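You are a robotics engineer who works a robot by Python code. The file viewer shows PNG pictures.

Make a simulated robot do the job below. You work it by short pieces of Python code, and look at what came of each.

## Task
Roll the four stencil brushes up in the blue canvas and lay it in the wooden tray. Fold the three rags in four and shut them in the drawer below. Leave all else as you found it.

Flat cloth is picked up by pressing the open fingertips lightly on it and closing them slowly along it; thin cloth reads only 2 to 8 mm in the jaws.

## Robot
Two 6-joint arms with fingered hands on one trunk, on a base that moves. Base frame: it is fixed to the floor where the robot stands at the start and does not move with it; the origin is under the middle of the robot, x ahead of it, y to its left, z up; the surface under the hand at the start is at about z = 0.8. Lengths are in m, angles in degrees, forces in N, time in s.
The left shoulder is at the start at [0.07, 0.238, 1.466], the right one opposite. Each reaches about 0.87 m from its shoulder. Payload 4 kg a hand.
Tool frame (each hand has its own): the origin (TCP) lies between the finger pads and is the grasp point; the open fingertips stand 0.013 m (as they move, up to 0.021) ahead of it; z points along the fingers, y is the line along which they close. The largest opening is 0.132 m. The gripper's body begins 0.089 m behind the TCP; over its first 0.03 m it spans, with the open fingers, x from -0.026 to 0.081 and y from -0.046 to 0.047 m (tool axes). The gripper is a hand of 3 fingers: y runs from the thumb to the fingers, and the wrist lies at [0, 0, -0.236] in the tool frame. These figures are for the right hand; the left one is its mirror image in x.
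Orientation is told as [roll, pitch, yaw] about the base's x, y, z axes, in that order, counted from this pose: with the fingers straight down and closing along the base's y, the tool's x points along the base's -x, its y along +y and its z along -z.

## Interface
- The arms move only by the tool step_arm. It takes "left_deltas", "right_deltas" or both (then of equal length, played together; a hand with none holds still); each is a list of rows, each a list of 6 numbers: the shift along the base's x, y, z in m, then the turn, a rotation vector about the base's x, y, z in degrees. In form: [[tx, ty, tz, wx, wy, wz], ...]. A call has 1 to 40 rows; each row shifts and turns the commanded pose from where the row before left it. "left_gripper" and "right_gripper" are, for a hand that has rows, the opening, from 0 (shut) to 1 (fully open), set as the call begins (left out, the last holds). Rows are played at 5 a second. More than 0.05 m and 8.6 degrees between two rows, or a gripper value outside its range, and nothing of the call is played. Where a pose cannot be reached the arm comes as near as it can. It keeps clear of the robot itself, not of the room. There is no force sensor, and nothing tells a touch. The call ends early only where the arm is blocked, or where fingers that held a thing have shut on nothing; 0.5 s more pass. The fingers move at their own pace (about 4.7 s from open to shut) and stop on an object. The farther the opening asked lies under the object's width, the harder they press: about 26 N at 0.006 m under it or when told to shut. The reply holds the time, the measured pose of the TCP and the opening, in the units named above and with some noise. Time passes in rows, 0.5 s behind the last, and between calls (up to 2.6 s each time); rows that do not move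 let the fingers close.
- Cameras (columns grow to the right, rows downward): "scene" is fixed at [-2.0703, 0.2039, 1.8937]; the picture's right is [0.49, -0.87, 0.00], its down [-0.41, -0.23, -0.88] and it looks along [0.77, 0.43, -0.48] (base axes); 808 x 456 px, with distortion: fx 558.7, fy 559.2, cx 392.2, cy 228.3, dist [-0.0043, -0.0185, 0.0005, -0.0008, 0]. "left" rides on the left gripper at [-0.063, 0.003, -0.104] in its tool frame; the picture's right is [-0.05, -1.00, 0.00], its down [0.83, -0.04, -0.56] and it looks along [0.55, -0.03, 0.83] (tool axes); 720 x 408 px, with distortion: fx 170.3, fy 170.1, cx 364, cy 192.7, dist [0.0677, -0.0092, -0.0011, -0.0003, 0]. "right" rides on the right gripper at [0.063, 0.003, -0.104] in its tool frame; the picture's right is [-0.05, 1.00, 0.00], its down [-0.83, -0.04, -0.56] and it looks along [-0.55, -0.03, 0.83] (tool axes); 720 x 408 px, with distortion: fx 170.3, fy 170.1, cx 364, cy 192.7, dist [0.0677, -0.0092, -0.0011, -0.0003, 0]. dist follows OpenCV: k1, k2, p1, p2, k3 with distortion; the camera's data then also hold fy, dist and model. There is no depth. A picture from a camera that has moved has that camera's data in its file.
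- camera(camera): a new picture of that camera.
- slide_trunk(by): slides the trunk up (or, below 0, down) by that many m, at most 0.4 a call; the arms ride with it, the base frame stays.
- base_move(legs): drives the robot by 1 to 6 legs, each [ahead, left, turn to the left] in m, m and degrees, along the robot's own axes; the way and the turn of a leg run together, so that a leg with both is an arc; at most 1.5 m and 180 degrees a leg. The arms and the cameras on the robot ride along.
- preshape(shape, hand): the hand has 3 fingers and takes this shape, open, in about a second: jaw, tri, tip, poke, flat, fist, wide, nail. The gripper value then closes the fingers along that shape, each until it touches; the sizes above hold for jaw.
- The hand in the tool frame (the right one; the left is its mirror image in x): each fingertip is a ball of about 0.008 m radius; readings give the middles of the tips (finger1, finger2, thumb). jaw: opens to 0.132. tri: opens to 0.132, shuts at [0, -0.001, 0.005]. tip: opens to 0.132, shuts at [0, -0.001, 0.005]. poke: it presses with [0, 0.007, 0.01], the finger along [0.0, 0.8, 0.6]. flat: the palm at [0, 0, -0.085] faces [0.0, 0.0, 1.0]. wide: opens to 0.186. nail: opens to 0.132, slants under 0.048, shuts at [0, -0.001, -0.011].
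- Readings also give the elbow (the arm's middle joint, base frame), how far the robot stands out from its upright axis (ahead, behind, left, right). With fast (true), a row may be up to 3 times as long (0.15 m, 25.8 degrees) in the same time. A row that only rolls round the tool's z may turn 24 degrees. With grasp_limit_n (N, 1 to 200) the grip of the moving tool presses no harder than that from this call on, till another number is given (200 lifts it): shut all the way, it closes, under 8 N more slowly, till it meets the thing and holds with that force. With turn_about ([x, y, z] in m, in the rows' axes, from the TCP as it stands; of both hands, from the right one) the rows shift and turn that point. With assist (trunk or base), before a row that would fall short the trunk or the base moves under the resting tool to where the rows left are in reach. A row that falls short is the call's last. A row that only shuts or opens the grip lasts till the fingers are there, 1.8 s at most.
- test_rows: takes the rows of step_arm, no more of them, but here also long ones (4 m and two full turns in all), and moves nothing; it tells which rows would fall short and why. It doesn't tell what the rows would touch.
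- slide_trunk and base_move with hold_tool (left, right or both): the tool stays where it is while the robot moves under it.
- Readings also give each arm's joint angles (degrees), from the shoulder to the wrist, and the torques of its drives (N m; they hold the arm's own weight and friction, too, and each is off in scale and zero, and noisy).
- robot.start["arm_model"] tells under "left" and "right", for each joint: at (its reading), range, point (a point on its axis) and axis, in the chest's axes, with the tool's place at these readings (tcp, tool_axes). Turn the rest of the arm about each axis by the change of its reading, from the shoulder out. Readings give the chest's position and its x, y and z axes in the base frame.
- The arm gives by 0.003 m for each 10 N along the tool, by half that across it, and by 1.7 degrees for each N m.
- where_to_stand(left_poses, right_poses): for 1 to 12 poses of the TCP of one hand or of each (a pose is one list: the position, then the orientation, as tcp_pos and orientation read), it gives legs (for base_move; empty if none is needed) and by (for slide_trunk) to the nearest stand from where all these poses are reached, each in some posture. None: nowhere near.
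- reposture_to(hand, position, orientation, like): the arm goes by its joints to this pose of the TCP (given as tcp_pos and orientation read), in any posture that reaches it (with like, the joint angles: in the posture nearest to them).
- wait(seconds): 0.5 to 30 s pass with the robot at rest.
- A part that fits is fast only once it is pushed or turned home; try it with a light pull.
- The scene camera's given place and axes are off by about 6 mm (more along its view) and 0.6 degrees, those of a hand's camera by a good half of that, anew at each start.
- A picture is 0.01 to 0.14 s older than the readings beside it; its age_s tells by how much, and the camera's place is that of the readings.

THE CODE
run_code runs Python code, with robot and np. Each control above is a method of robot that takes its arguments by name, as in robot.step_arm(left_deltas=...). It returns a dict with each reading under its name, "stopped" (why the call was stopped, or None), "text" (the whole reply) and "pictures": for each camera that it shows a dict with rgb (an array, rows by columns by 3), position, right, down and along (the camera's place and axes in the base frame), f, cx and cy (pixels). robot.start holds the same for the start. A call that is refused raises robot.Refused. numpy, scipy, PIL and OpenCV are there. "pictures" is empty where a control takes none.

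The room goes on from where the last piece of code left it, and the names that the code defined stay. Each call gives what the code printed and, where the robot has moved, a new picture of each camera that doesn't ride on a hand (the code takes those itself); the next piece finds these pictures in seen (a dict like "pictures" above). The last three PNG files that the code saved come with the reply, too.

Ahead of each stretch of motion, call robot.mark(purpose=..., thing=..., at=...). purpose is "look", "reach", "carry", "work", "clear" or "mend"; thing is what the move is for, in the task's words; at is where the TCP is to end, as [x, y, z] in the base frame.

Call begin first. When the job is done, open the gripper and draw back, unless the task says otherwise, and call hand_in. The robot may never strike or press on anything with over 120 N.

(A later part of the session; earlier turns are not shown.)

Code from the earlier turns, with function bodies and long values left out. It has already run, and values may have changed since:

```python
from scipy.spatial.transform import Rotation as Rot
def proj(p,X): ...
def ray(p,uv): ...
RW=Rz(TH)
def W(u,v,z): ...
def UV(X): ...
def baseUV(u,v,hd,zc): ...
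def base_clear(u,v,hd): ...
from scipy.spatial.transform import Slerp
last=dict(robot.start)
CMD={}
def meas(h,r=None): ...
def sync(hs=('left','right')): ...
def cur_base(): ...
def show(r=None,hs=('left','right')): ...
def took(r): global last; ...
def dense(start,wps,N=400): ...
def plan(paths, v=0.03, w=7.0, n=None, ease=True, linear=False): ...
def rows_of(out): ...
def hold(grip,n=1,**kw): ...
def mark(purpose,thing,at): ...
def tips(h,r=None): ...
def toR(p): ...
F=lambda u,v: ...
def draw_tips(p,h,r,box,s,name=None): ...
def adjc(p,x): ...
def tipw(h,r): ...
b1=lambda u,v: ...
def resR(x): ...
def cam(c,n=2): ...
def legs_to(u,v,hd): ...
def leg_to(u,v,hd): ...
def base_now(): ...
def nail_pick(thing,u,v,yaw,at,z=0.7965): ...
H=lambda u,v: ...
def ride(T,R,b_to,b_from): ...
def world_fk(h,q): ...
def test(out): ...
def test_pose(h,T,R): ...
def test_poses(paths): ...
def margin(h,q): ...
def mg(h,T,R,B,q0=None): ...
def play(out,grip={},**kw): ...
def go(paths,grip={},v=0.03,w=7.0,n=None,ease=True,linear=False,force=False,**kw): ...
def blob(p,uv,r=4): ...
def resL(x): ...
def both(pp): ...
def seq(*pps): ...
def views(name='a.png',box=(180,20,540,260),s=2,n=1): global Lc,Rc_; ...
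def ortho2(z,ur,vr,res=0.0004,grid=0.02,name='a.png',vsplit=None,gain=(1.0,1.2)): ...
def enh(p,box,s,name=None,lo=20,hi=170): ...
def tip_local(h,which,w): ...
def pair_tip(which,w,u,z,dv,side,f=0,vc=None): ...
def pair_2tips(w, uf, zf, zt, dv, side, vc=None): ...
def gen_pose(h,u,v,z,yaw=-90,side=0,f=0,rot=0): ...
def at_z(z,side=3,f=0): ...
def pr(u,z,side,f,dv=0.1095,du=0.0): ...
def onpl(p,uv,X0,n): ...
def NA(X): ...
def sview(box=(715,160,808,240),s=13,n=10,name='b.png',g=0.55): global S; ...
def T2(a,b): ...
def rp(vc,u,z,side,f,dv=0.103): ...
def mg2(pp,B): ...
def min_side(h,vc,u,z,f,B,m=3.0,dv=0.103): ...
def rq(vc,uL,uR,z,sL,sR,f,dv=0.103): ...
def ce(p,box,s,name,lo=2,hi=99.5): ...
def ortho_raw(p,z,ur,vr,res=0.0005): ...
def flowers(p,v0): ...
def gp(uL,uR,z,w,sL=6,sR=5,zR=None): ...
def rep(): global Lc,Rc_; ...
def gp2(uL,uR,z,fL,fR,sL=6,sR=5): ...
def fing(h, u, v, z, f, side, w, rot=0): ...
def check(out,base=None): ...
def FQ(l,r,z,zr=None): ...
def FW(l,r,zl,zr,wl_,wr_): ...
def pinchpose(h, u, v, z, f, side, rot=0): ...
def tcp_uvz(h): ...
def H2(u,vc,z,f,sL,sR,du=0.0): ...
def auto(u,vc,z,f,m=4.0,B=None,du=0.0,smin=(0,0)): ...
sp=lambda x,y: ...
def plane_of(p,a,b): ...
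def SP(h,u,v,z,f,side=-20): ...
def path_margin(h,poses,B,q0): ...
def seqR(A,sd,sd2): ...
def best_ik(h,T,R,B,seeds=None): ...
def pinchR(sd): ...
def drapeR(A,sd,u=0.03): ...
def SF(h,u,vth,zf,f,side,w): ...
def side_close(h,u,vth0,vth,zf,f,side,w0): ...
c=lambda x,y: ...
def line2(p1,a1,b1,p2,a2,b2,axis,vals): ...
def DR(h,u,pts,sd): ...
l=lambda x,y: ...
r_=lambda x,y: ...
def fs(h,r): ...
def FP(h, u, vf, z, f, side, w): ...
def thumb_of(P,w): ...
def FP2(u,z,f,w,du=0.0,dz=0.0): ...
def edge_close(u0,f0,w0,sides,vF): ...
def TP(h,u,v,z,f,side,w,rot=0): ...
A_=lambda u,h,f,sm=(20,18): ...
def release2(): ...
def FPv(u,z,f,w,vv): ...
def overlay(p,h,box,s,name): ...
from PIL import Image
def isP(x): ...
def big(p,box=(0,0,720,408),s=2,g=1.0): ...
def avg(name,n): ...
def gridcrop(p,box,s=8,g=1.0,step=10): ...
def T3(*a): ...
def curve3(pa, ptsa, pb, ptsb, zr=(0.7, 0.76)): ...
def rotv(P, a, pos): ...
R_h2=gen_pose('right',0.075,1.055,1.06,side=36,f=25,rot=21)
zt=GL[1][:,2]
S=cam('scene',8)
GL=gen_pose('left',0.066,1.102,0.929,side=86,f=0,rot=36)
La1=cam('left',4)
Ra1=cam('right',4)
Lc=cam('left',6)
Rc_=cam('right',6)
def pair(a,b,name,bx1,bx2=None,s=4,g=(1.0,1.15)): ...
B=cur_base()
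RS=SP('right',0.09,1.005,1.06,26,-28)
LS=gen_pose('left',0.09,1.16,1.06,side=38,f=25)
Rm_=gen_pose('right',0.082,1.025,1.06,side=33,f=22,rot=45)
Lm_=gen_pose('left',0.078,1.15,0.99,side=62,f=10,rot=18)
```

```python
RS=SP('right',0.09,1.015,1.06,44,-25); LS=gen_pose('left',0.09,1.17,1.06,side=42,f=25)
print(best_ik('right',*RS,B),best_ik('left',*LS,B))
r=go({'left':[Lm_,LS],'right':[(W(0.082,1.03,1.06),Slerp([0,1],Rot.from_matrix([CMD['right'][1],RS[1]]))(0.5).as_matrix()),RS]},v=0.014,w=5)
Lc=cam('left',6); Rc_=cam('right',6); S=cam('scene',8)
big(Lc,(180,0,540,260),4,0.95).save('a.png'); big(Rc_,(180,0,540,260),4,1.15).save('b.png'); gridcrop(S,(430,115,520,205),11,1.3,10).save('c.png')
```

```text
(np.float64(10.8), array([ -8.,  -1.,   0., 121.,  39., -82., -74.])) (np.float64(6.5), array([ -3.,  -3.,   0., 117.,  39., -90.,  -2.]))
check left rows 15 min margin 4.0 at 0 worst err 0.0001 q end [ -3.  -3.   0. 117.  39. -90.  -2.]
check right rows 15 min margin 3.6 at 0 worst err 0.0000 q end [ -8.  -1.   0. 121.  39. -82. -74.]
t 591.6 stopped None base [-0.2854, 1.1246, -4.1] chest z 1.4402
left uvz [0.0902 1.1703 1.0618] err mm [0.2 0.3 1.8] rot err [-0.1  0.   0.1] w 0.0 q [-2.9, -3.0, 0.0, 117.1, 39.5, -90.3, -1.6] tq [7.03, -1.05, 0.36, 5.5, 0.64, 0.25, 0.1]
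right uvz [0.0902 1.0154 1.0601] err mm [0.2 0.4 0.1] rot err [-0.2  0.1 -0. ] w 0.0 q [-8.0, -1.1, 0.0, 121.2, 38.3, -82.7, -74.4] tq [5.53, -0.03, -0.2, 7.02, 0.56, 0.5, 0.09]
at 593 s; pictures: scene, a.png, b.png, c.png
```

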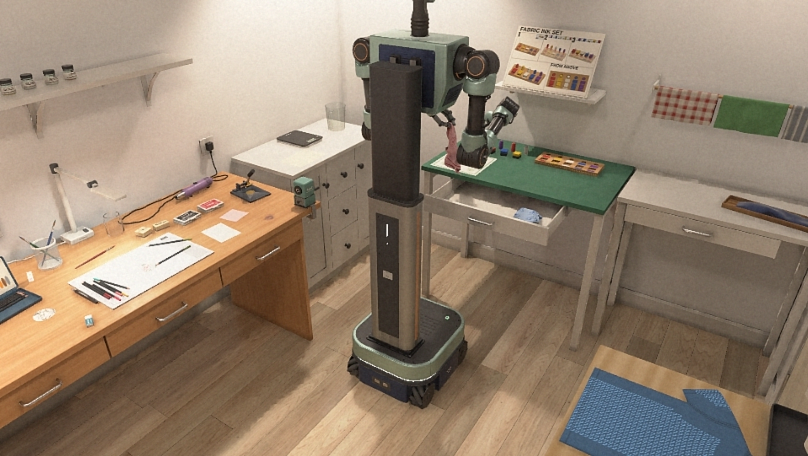

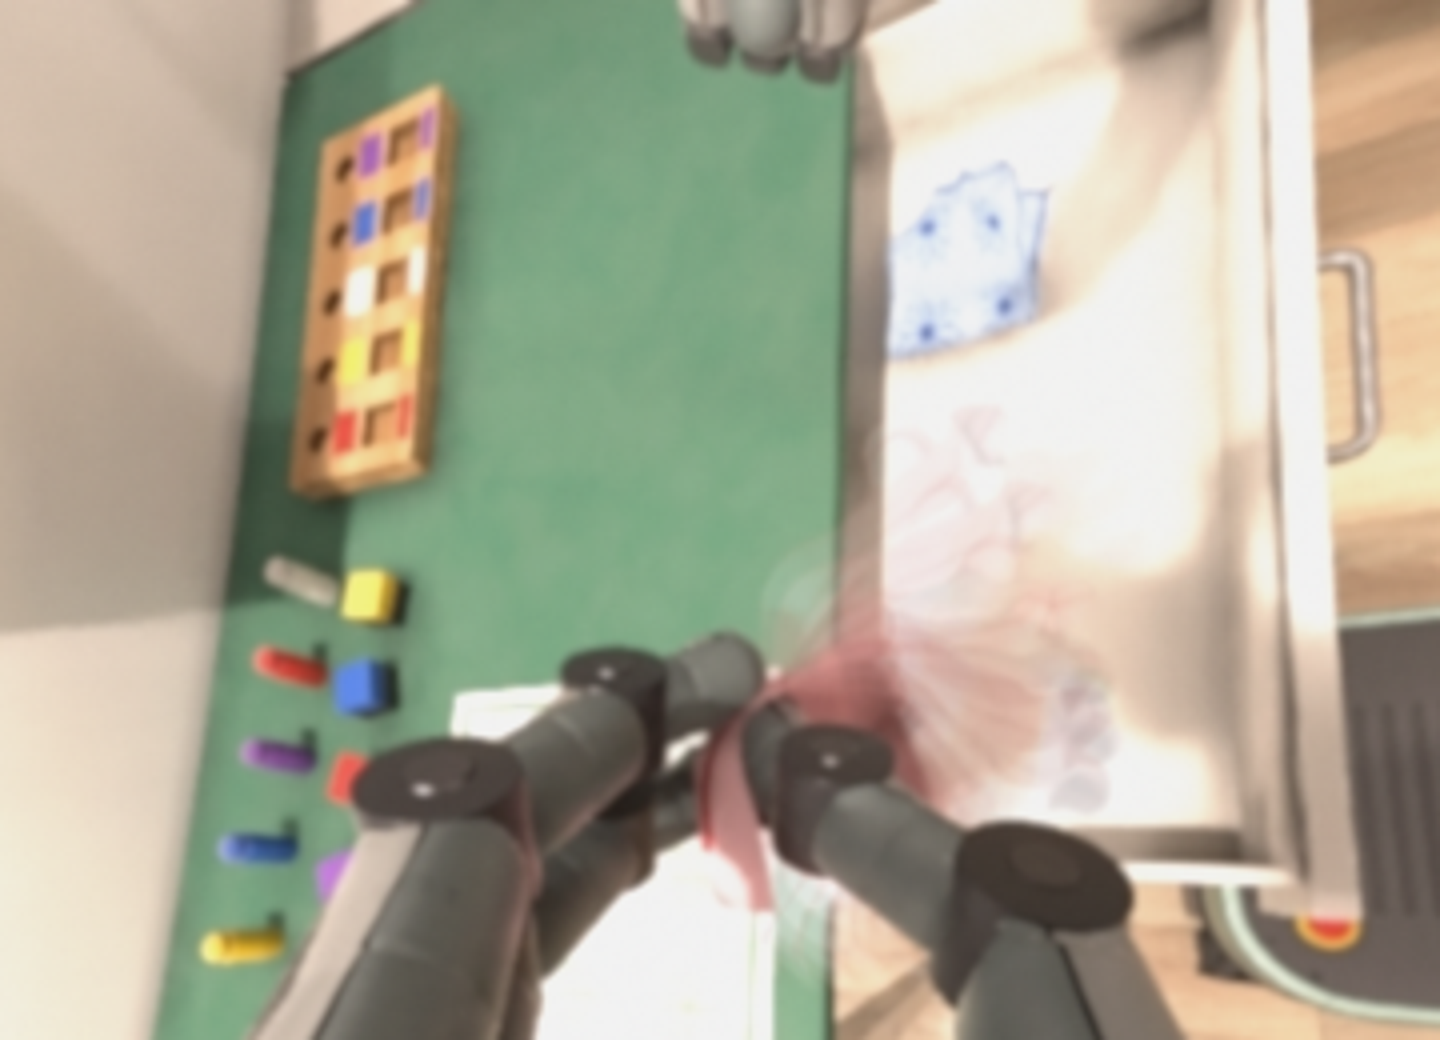

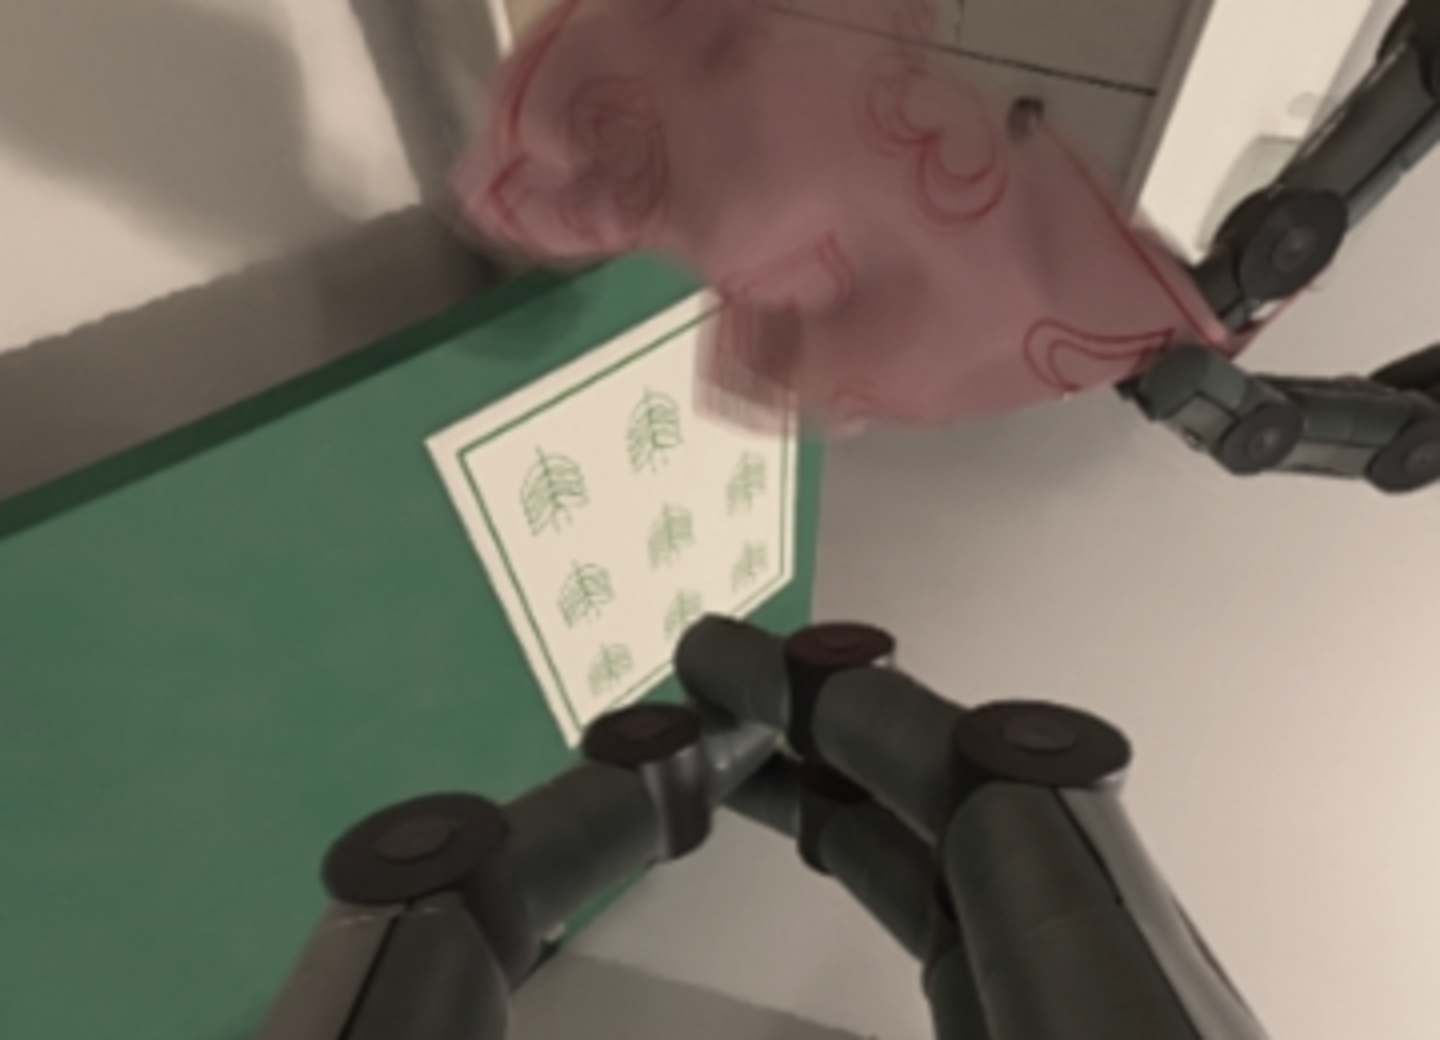

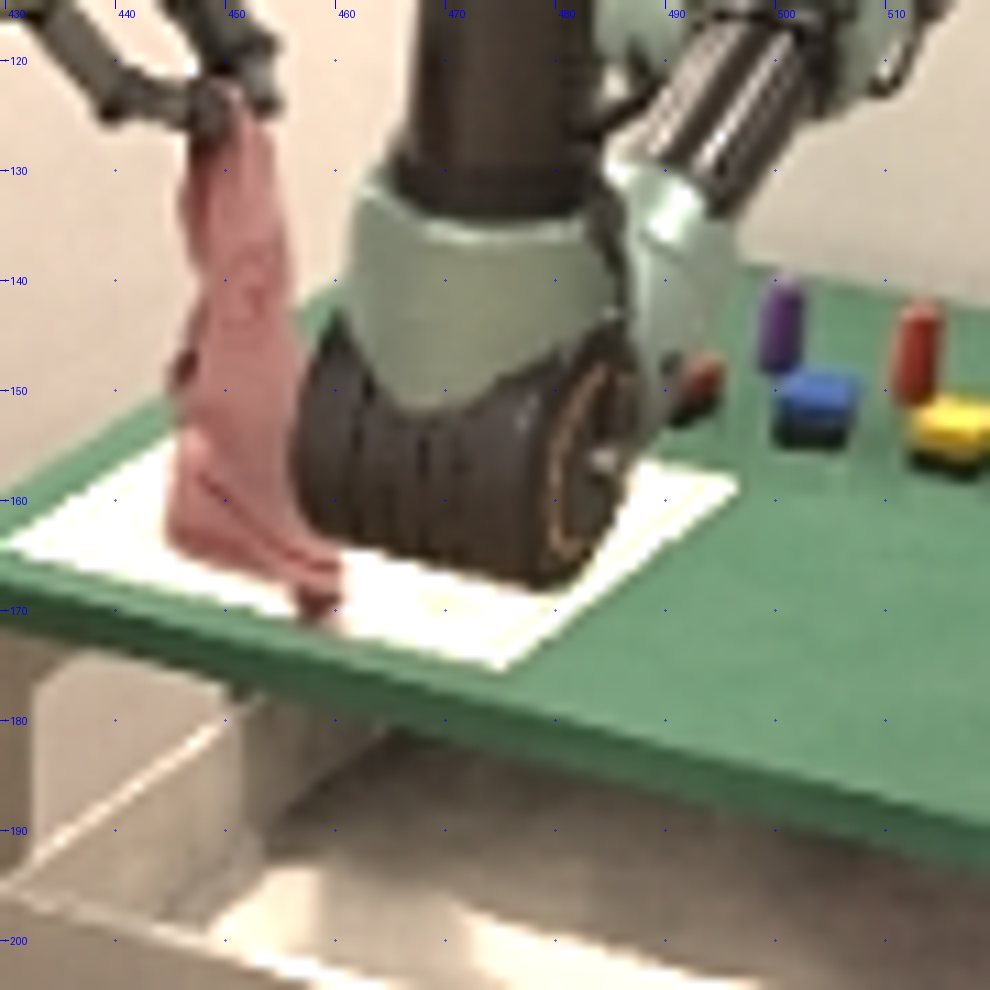

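```python
Lc=cam('left',6); Rc_=cam('right',6); S=cam('scene',16)
big(Lc,(260,80,540,280),5,0.9).save('a.png'); big(Rc_,(200,0,560,200),4,1.5).save('b.png'); gridcrop(S,(430,115,520,205),11,1.3,10).save('c.png')
```

```text
at 594 s; pictures: a.png, b.png, c.png
```

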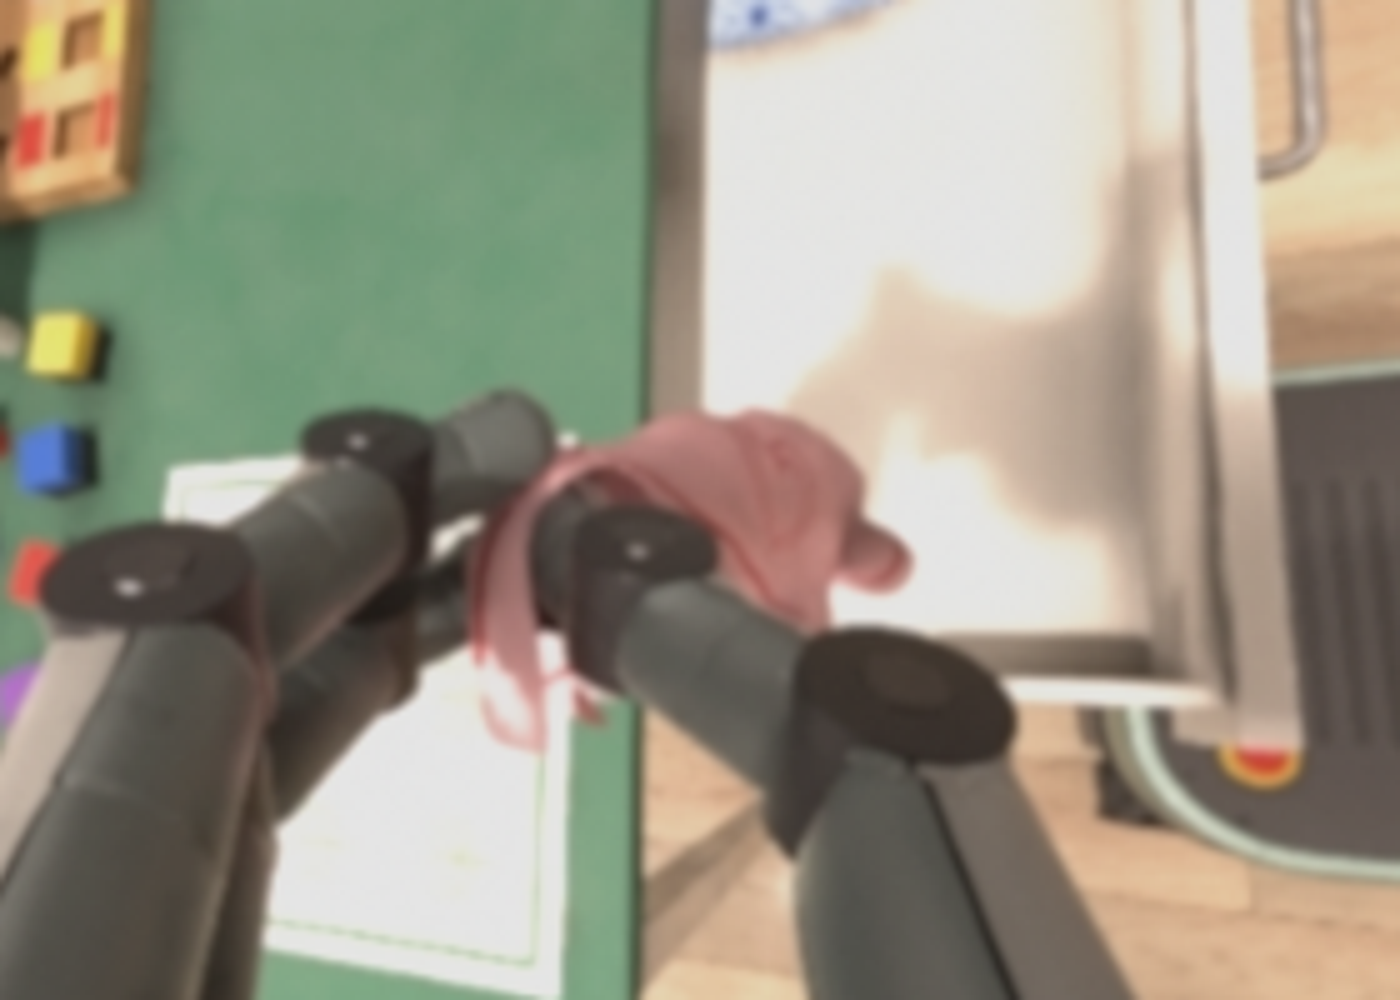

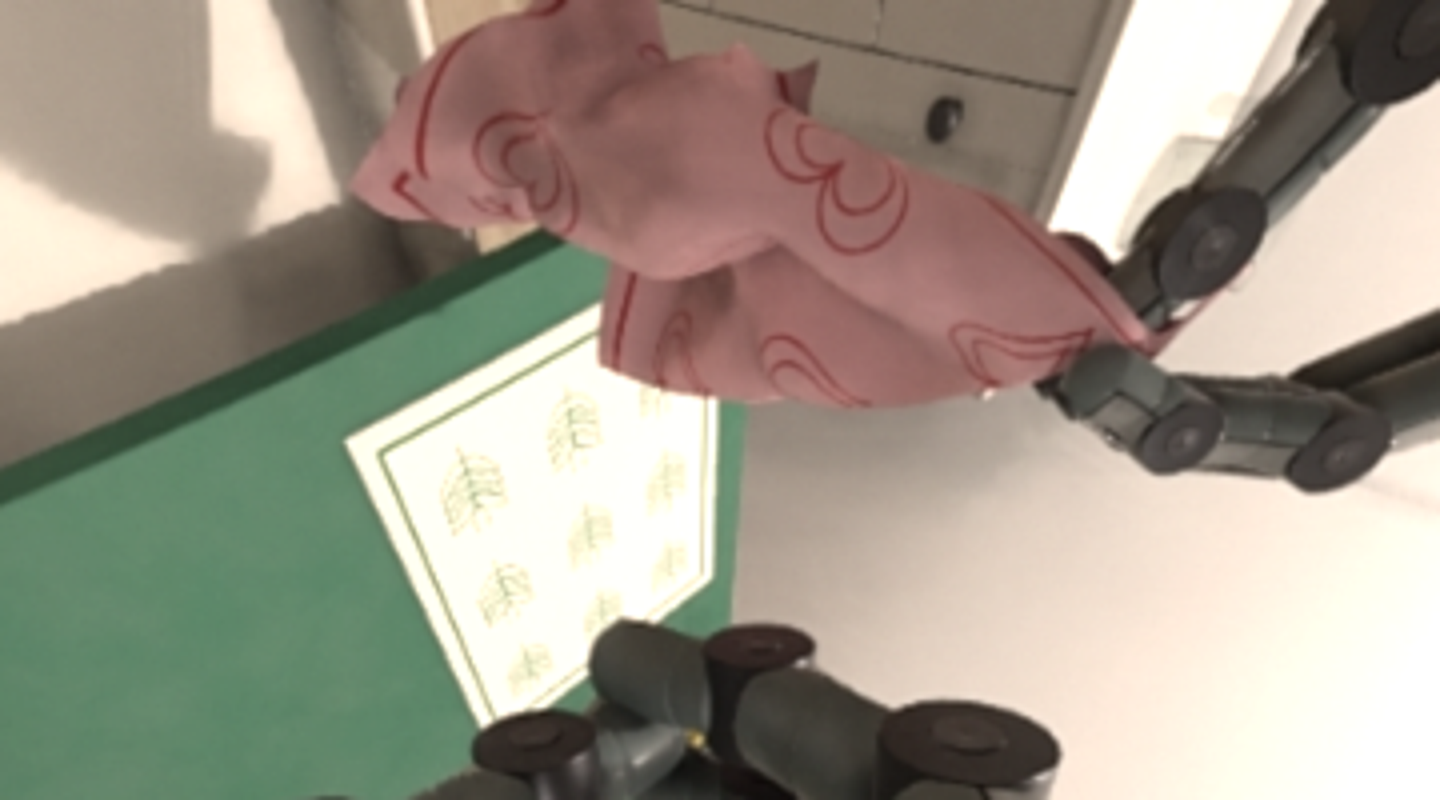

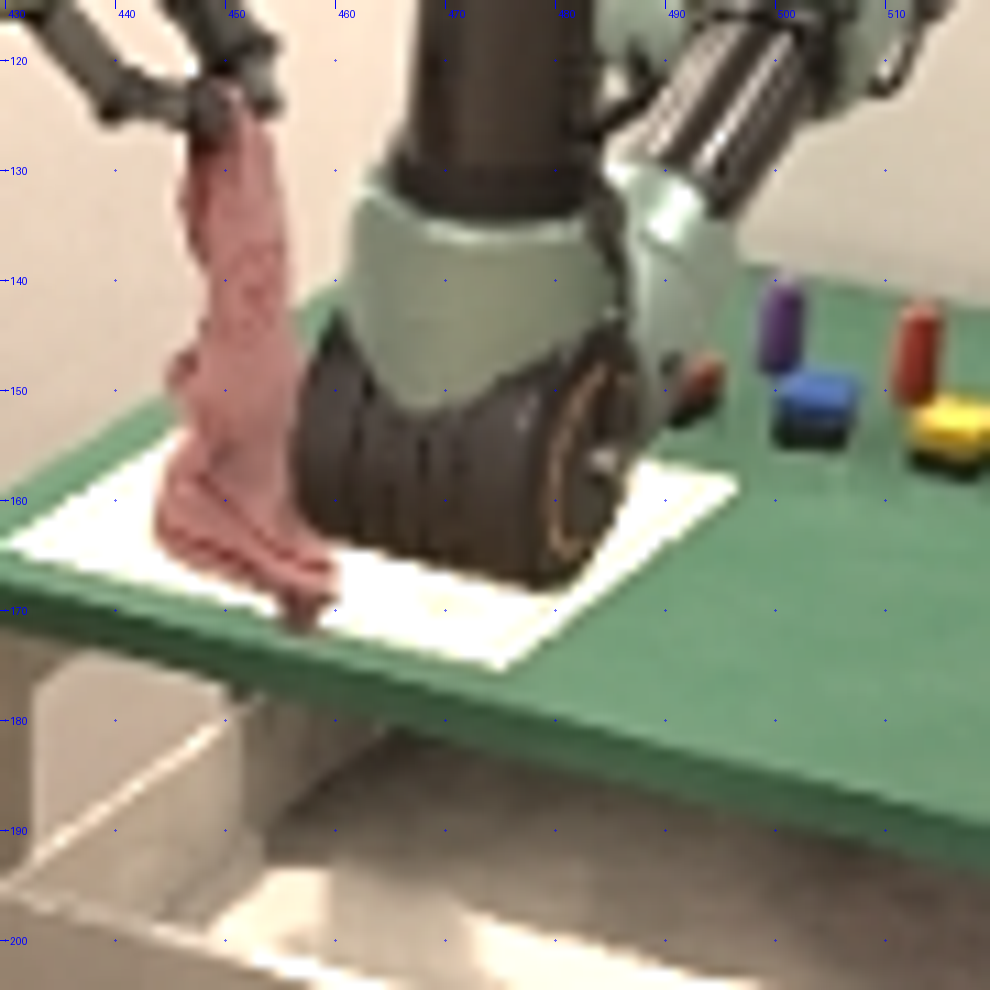

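```python
RWt=gen_pose('right',-0.01,1.03,0.915,side=84,f=0,rot=-30)
print(best_ik('right',*RWt,cur_base()))
mark('mend','pink printed square, folded by mistake',RWt[0])
r=go({'right':[RWt]},{'right':0.04},v=0.025,w=7)
Lc=cam('left',6); Rc_=cam('right',8); S=cam('scene',16)
gridcrop(Rc_,(260,0,460,200),6,1.4).save('b.png'); gridcrop(S,(430,115,520,205),11,1.3,10).save('c.png'); gridcrop(Lc,(330,140,470,250),8,0.9).save('a.png')
```

```text
(np.float64(16.8), array([-21.,   5.,   0.,  79., 106., -62., -33.]))
check right rows 19 min margin 11.4 at 0 worst err 0.0000 q end [-21.   5.   0.  79. 106. -62. -33.]
t 598.1 stopped None base [-0.2854, 1.1246, -4.1] chest z 1.4401
right uvz [-0.01    1.0304  0.9148] err mm [ 0.   0.4 -0.2] rot err [-0.2 -0.1  0. ] w 0.0384 q [-20.5, 5.0, 0.0, 78.9, 106.1, -62.1, -32.8] tq [1.82, 1.6, -0.13, 6.01, 0.6, -0.59, 0.06]
at 598 s; pictures: scene, b.png, c.png, a.png
```

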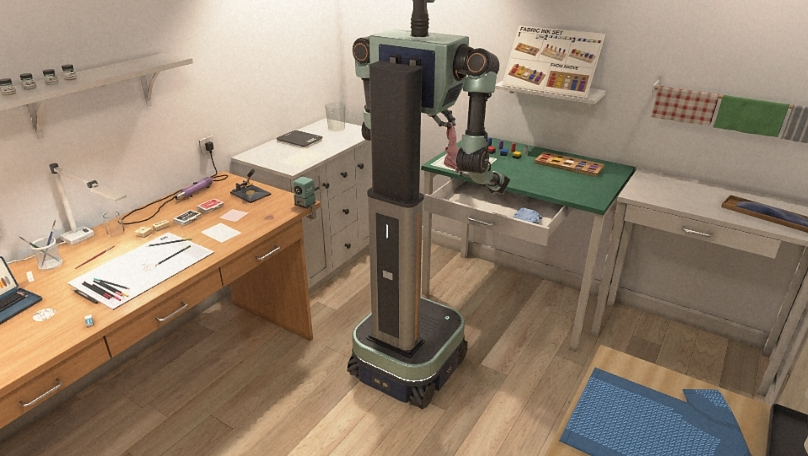

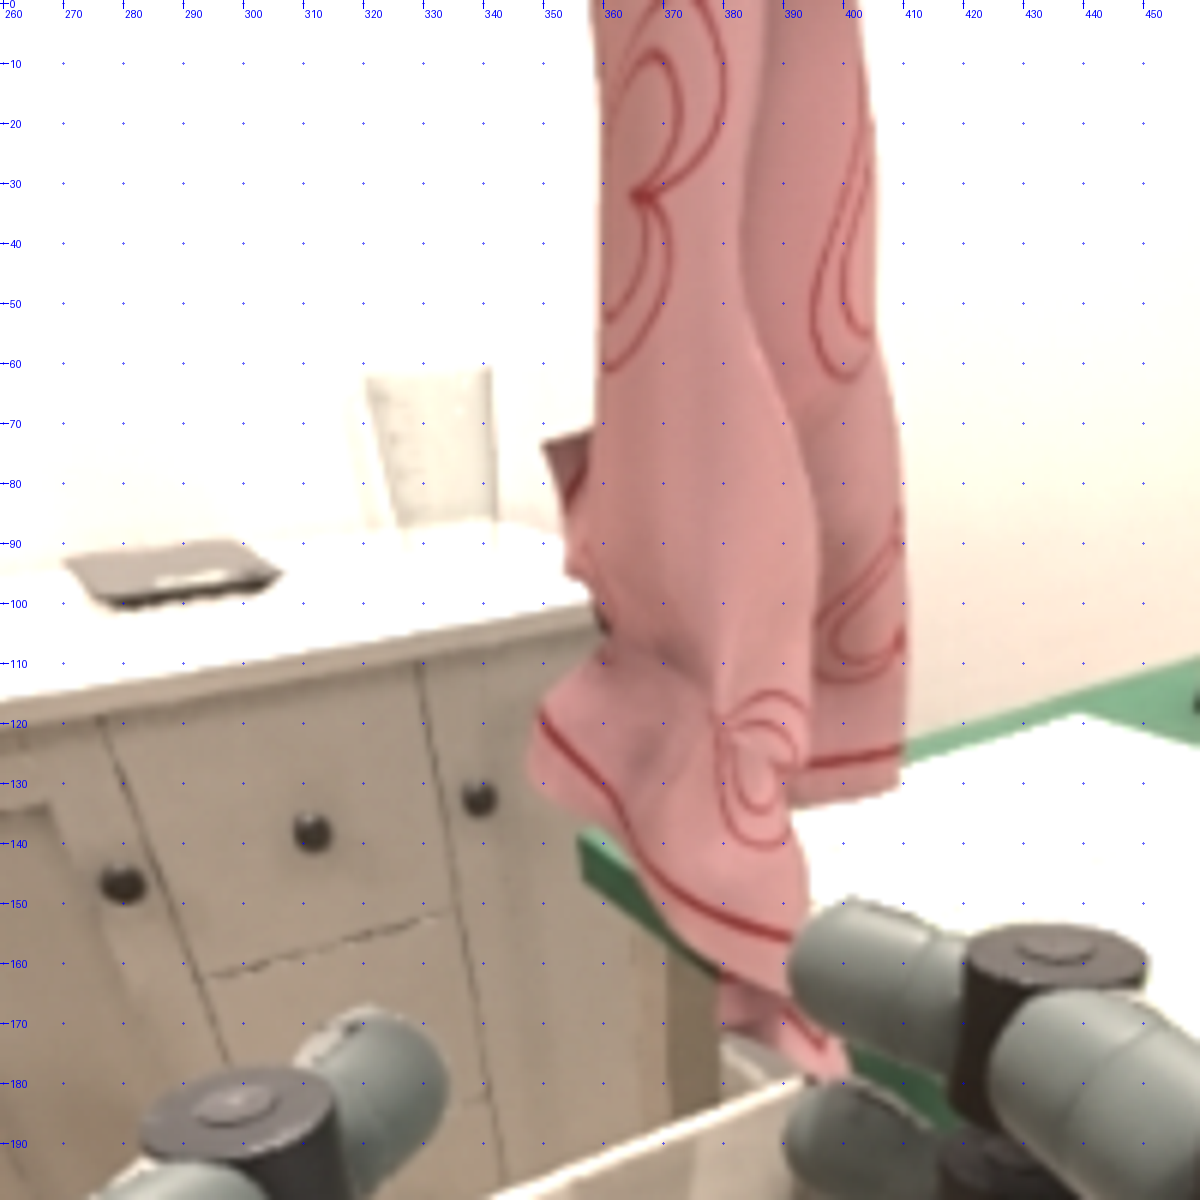

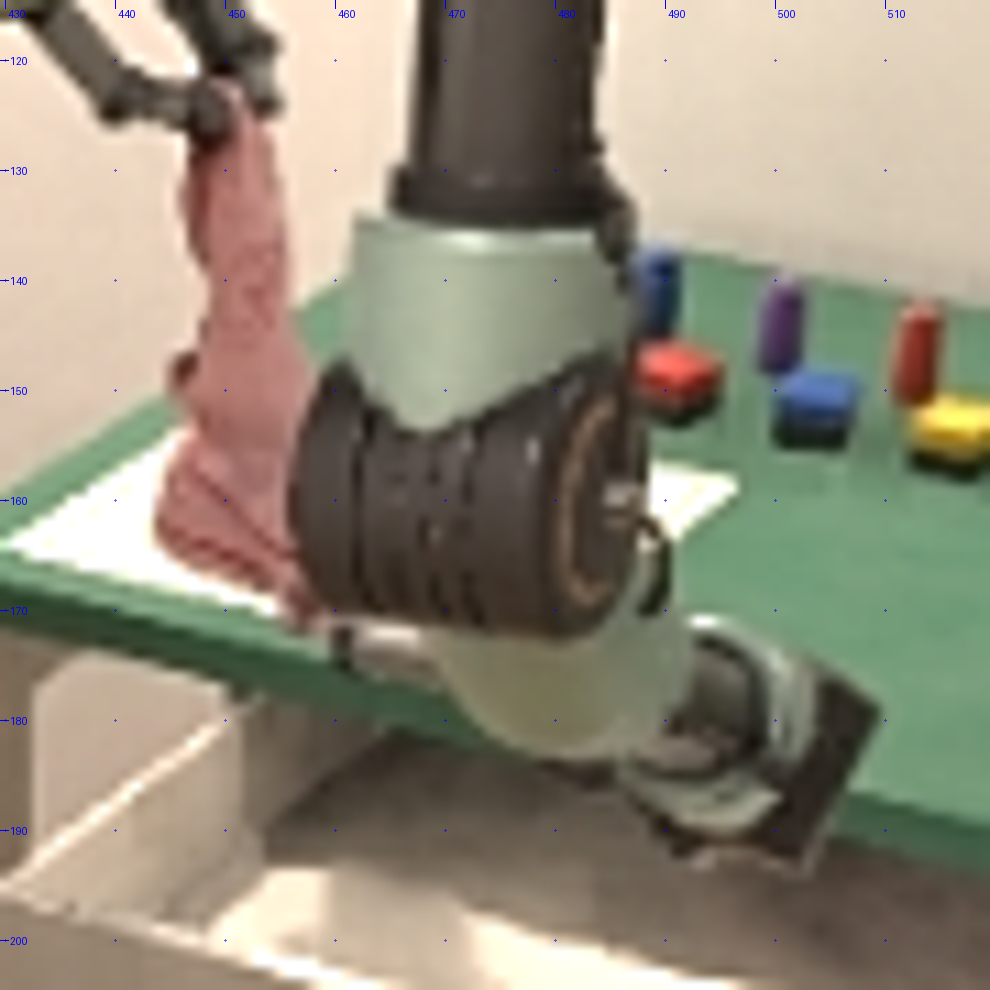

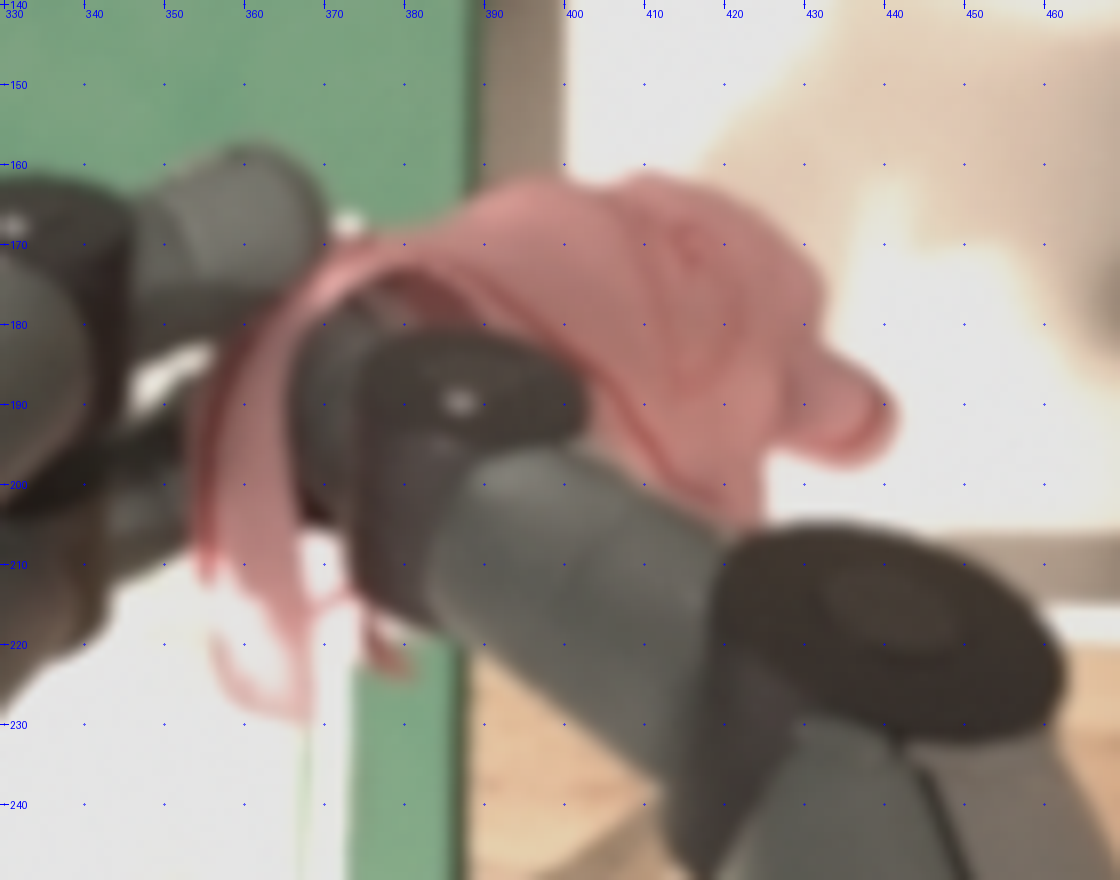

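```python
def roll(P,a): return (P[0],P[1]@Rot.from_euler('z',a,degrees=True).as_matrix())
P=roll(CMD['left'],-90); print((RW.T@P[1]).round(2).T.tolist(),mg('left',*P,cur_base(),q0=list(last['left_joint angles'])))
r=go({'left':[P]},w=7)
took(robot.wait(seconds=1.0))
Lc=cam('left',6); Rc_=cam('right',8); S=cam('scene',16)
gridcrop(Rc_,(260,0,460,200),6,1.4).save('b.png'); gridcrop(S,(430,115,520,205),11,1.3,10).save('c.png'); gridcrop(Lc,(240,60,480,260),5,0.9).save('a.png')
```

```text
[[-0.91, -0.0, -0.42], [0.28, 0.74, -0.61], [0.31, -0.67, -0.67]] 6.5
check left rows 15 min margin 6.5 at 12 worst err 0.0001 q end [ -3.  -3.   0. 117.  39. -90.  88.]
t 601.4 stopped None base [-0.2854, 1.1246, -4.1] chest z 1.4401
left uvz [0.0911 1.1695 1.0613] err mm [ 1.1 -0.5  1.3] rot err [ 0.5 -0.  -0.2] w 0.0 q [-2.4, -3.4, 0.0, 116.8, 38.8, -90.9, 88.0] tq [7.14, -1.38, 0.35, 5.65, 0.54, 0.21, 0.16]
at 602 s; pictures: scene, b.png, c.png, a.png
```

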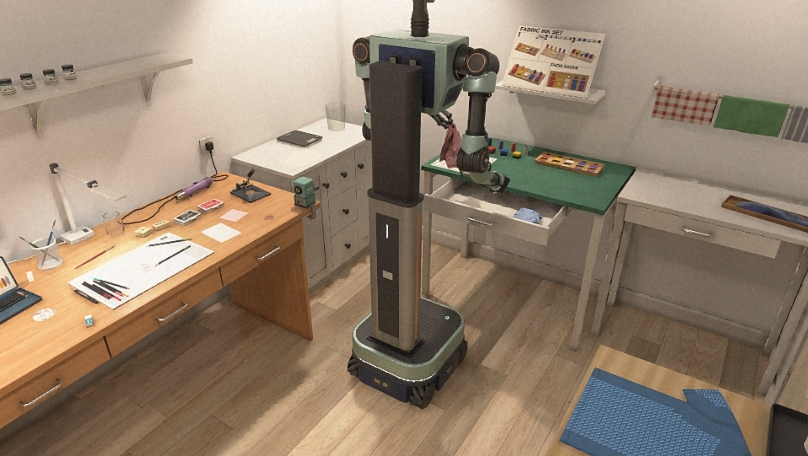

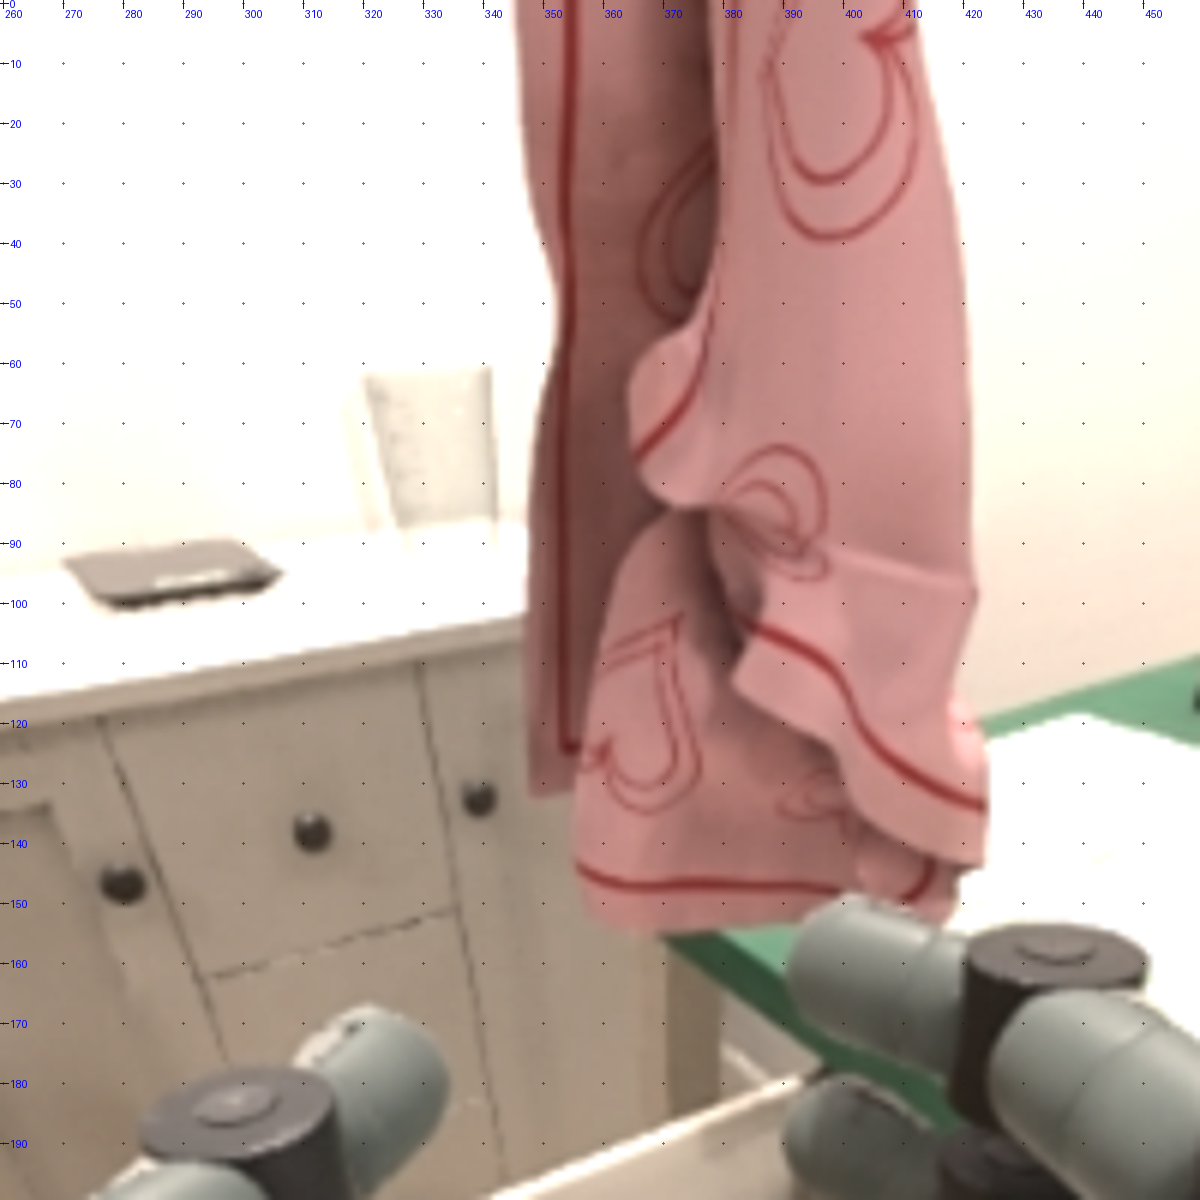

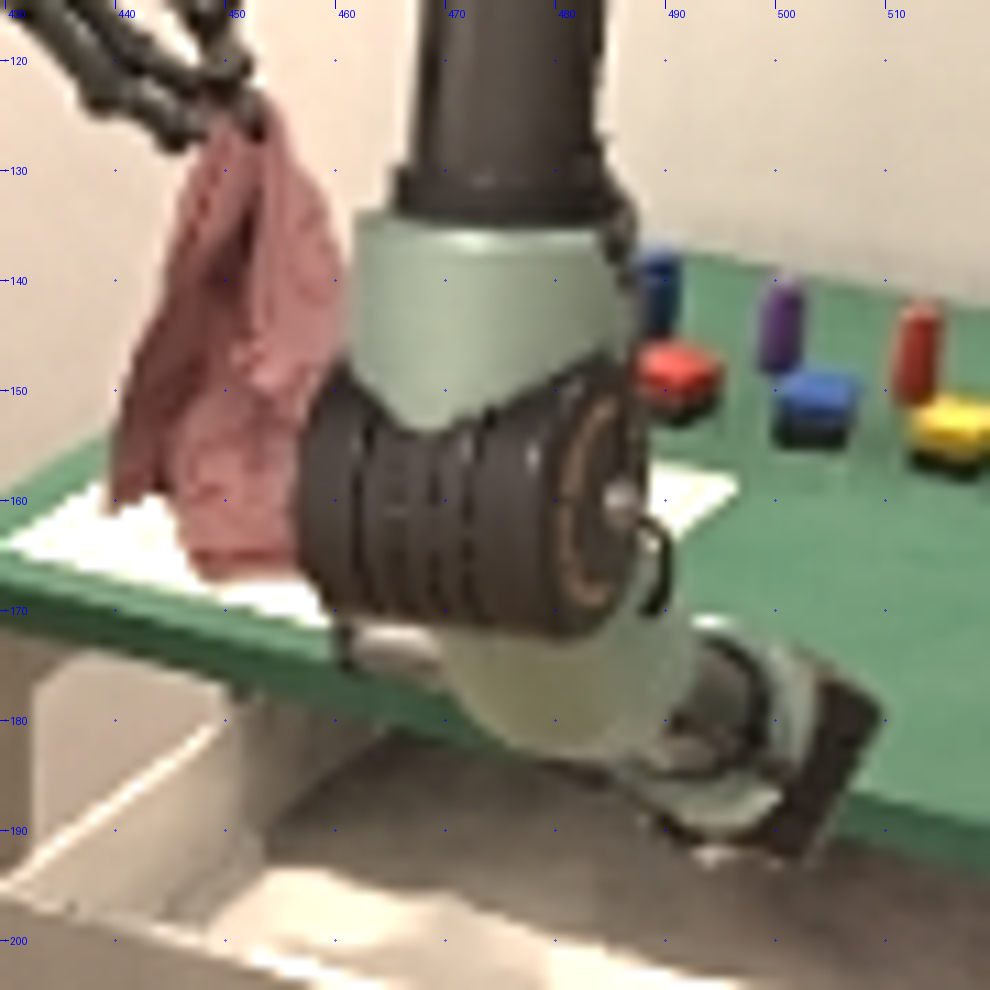

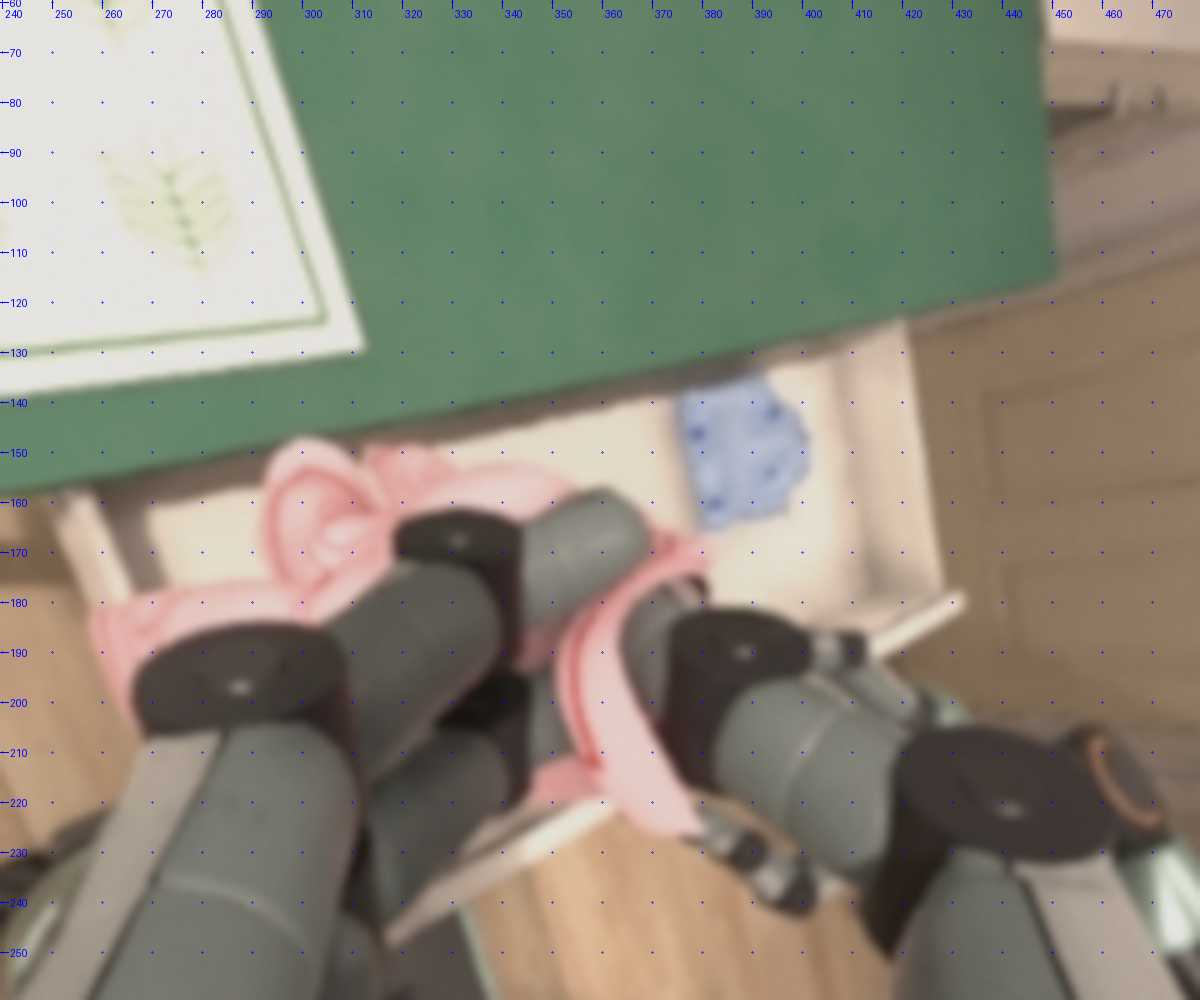

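```python
print('RL',T3((Rc_,(347.5,132.5)),(S,(439.3,161.5))))
gridcrop(S,(436,120,466,172),20,1.45,2).save('c.png')
o=UV(Rc_['position']); print(o)
for nm,px in {'lobe':(365,70),'lobebot':(373,83.5),'heartFR':(390,85),'heartFM':(404,6),'hemtop':(378,0),'righthem':(381.5,113),'lowleft':(356,145)}.items():
    d=RW.T@ray(Rc_,px); print(nm,[(np.round(o+d*(vv-o[1])/d[1],3).tolist(),proj(S,W(*(o+d*(vv-o[1])/d[1]))).round(1).tolist()) for vv in (1.12,1.14,1.16,1.18)])
```

```text
RL (array([0.0587, 1.2026, 0.8823]), [[-0.0, 0.1], [-0.0, -0.0]])
[-0.0544  0.9432  0.9869]
lobe [([0.048, 1.12, 0.969], [454.9, 148.2]), ([0.06, 1.14, 0.967], [452.2, 146.9]), ([0.072, 1.16, 0.965], [449.5, 145.7]), ([0.083, 1.18, 0.963], [446.8, 144.5])]
lobebot [([0.057, 1.12, 0.957], [455.7, 150.0]), ([0.07, 1.14, 0.954], [453.1, 148.9]), ([0.082, 1.16, 0.951], [450.5, 147.9]), ([0.095, 1.18, 0.947], [447.9, 146.9])]
heartFR [([0.079, 1.12, 0.953], [457.9, 149.3]), ([0.094, 1.14, 0.95], [455.5, 148.2]), ([0.109, 1.16, 0.946], [453.1, 147.1]), ([0.124, 1.18, 0.942], [450.8, 146.0])]
heartFM [([0.09, 1.12, 1.008], [459.6, 137.1]), ([0.106, 1.14, 1.011], [457.4, 134.7]), ([0.122, 1.16, 1.013], [455.2, 132.4]), ([0.139, 1.18, 1.016], [453.0, 130.1])]
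hemtop [([0.063, 1.12, 1.011], [456.9, 138.3]), ([0.076, 1.14, 1.014], [454.3, 136.0]), ([0.089, 1.16, 1.017], [451.8, 133.7]), ([0.102, 1.18, 1.02], [449.4, 131.5])]
righthem [([0.069, 1.12, 0.928], [456.5, 155.3]), ([0.082, 1.14, 0.921], [454.0, 154.8]), ([0.096, 1.16, 0.914], [451.5, 154.3]), ([0.11, 1.18, 0.908], [449.1, 153.9])]
lowleft [([0.032, 1.12, 0.899], [452.5, 163.9]), ([0.042, 1.14, 0.889], [449.5, 164.3]), ([0.052, 1.16, 0.879], [446.6, 164.6]), ([0.061, 1.18, 0.869], [443.7, 165.0])]
at 602 s; pictures: c.png
```

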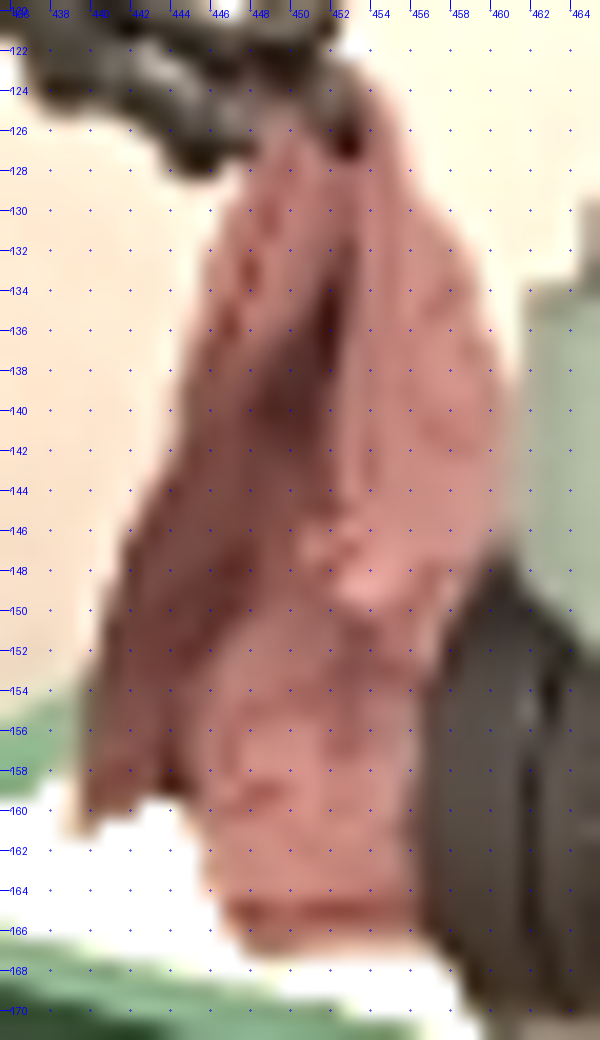

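```python
P=roll(CMD['left'],-62); P=(W(0.085,1.16,1.055),P[1]); print((RW.T@P[1]).round(2).T.tolist(),mg('left',*P,cur_base(),q0=list(last['left_joint angles'])))
r=go({'left':[P]},w=6)
took(robot.wait(seconds=1.0))
Lc=cam('left',6); Rc_=cam('right',8); S=cam('scene',16)
gridcrop(Rc_,(280,0,480,200),6,1.4).save('b.png'); gridcrop(S,(436,118,476,174),18,1.45,2).save('c.png'); gridcrop(Lc,(220,40,480,260),5,0.9).save('a.png')
```

```text
[[-0.68, -0.66, 0.34], [-0.67, 0.35, -0.66], [0.31, -0.67, -0.67]] 3.7
check left rows 13 min margin 3.7 at 12 worst err 0.0001 q end [ -4.  -6.   0. 117.  37. -90. 148.]
t 605.4 stopped None base [-0.2854, 1.1246, -4.1] chest z 1.4401
left uvz [0.0856 1.1596 1.0561] err mm [ 0.6 -0.4  1.1] rot err [ 0.2  0.2 -0.2] w 0.0 q [-3.7, -6.0, 0.0, 117.0, 36.6, -90.8, 148.5] tq [6.69, -1.94, 0.36, 5.81, 0.55, 0.22, 0.09]
at 606 s; pictures: scene, b.png, c.png, a.png
```

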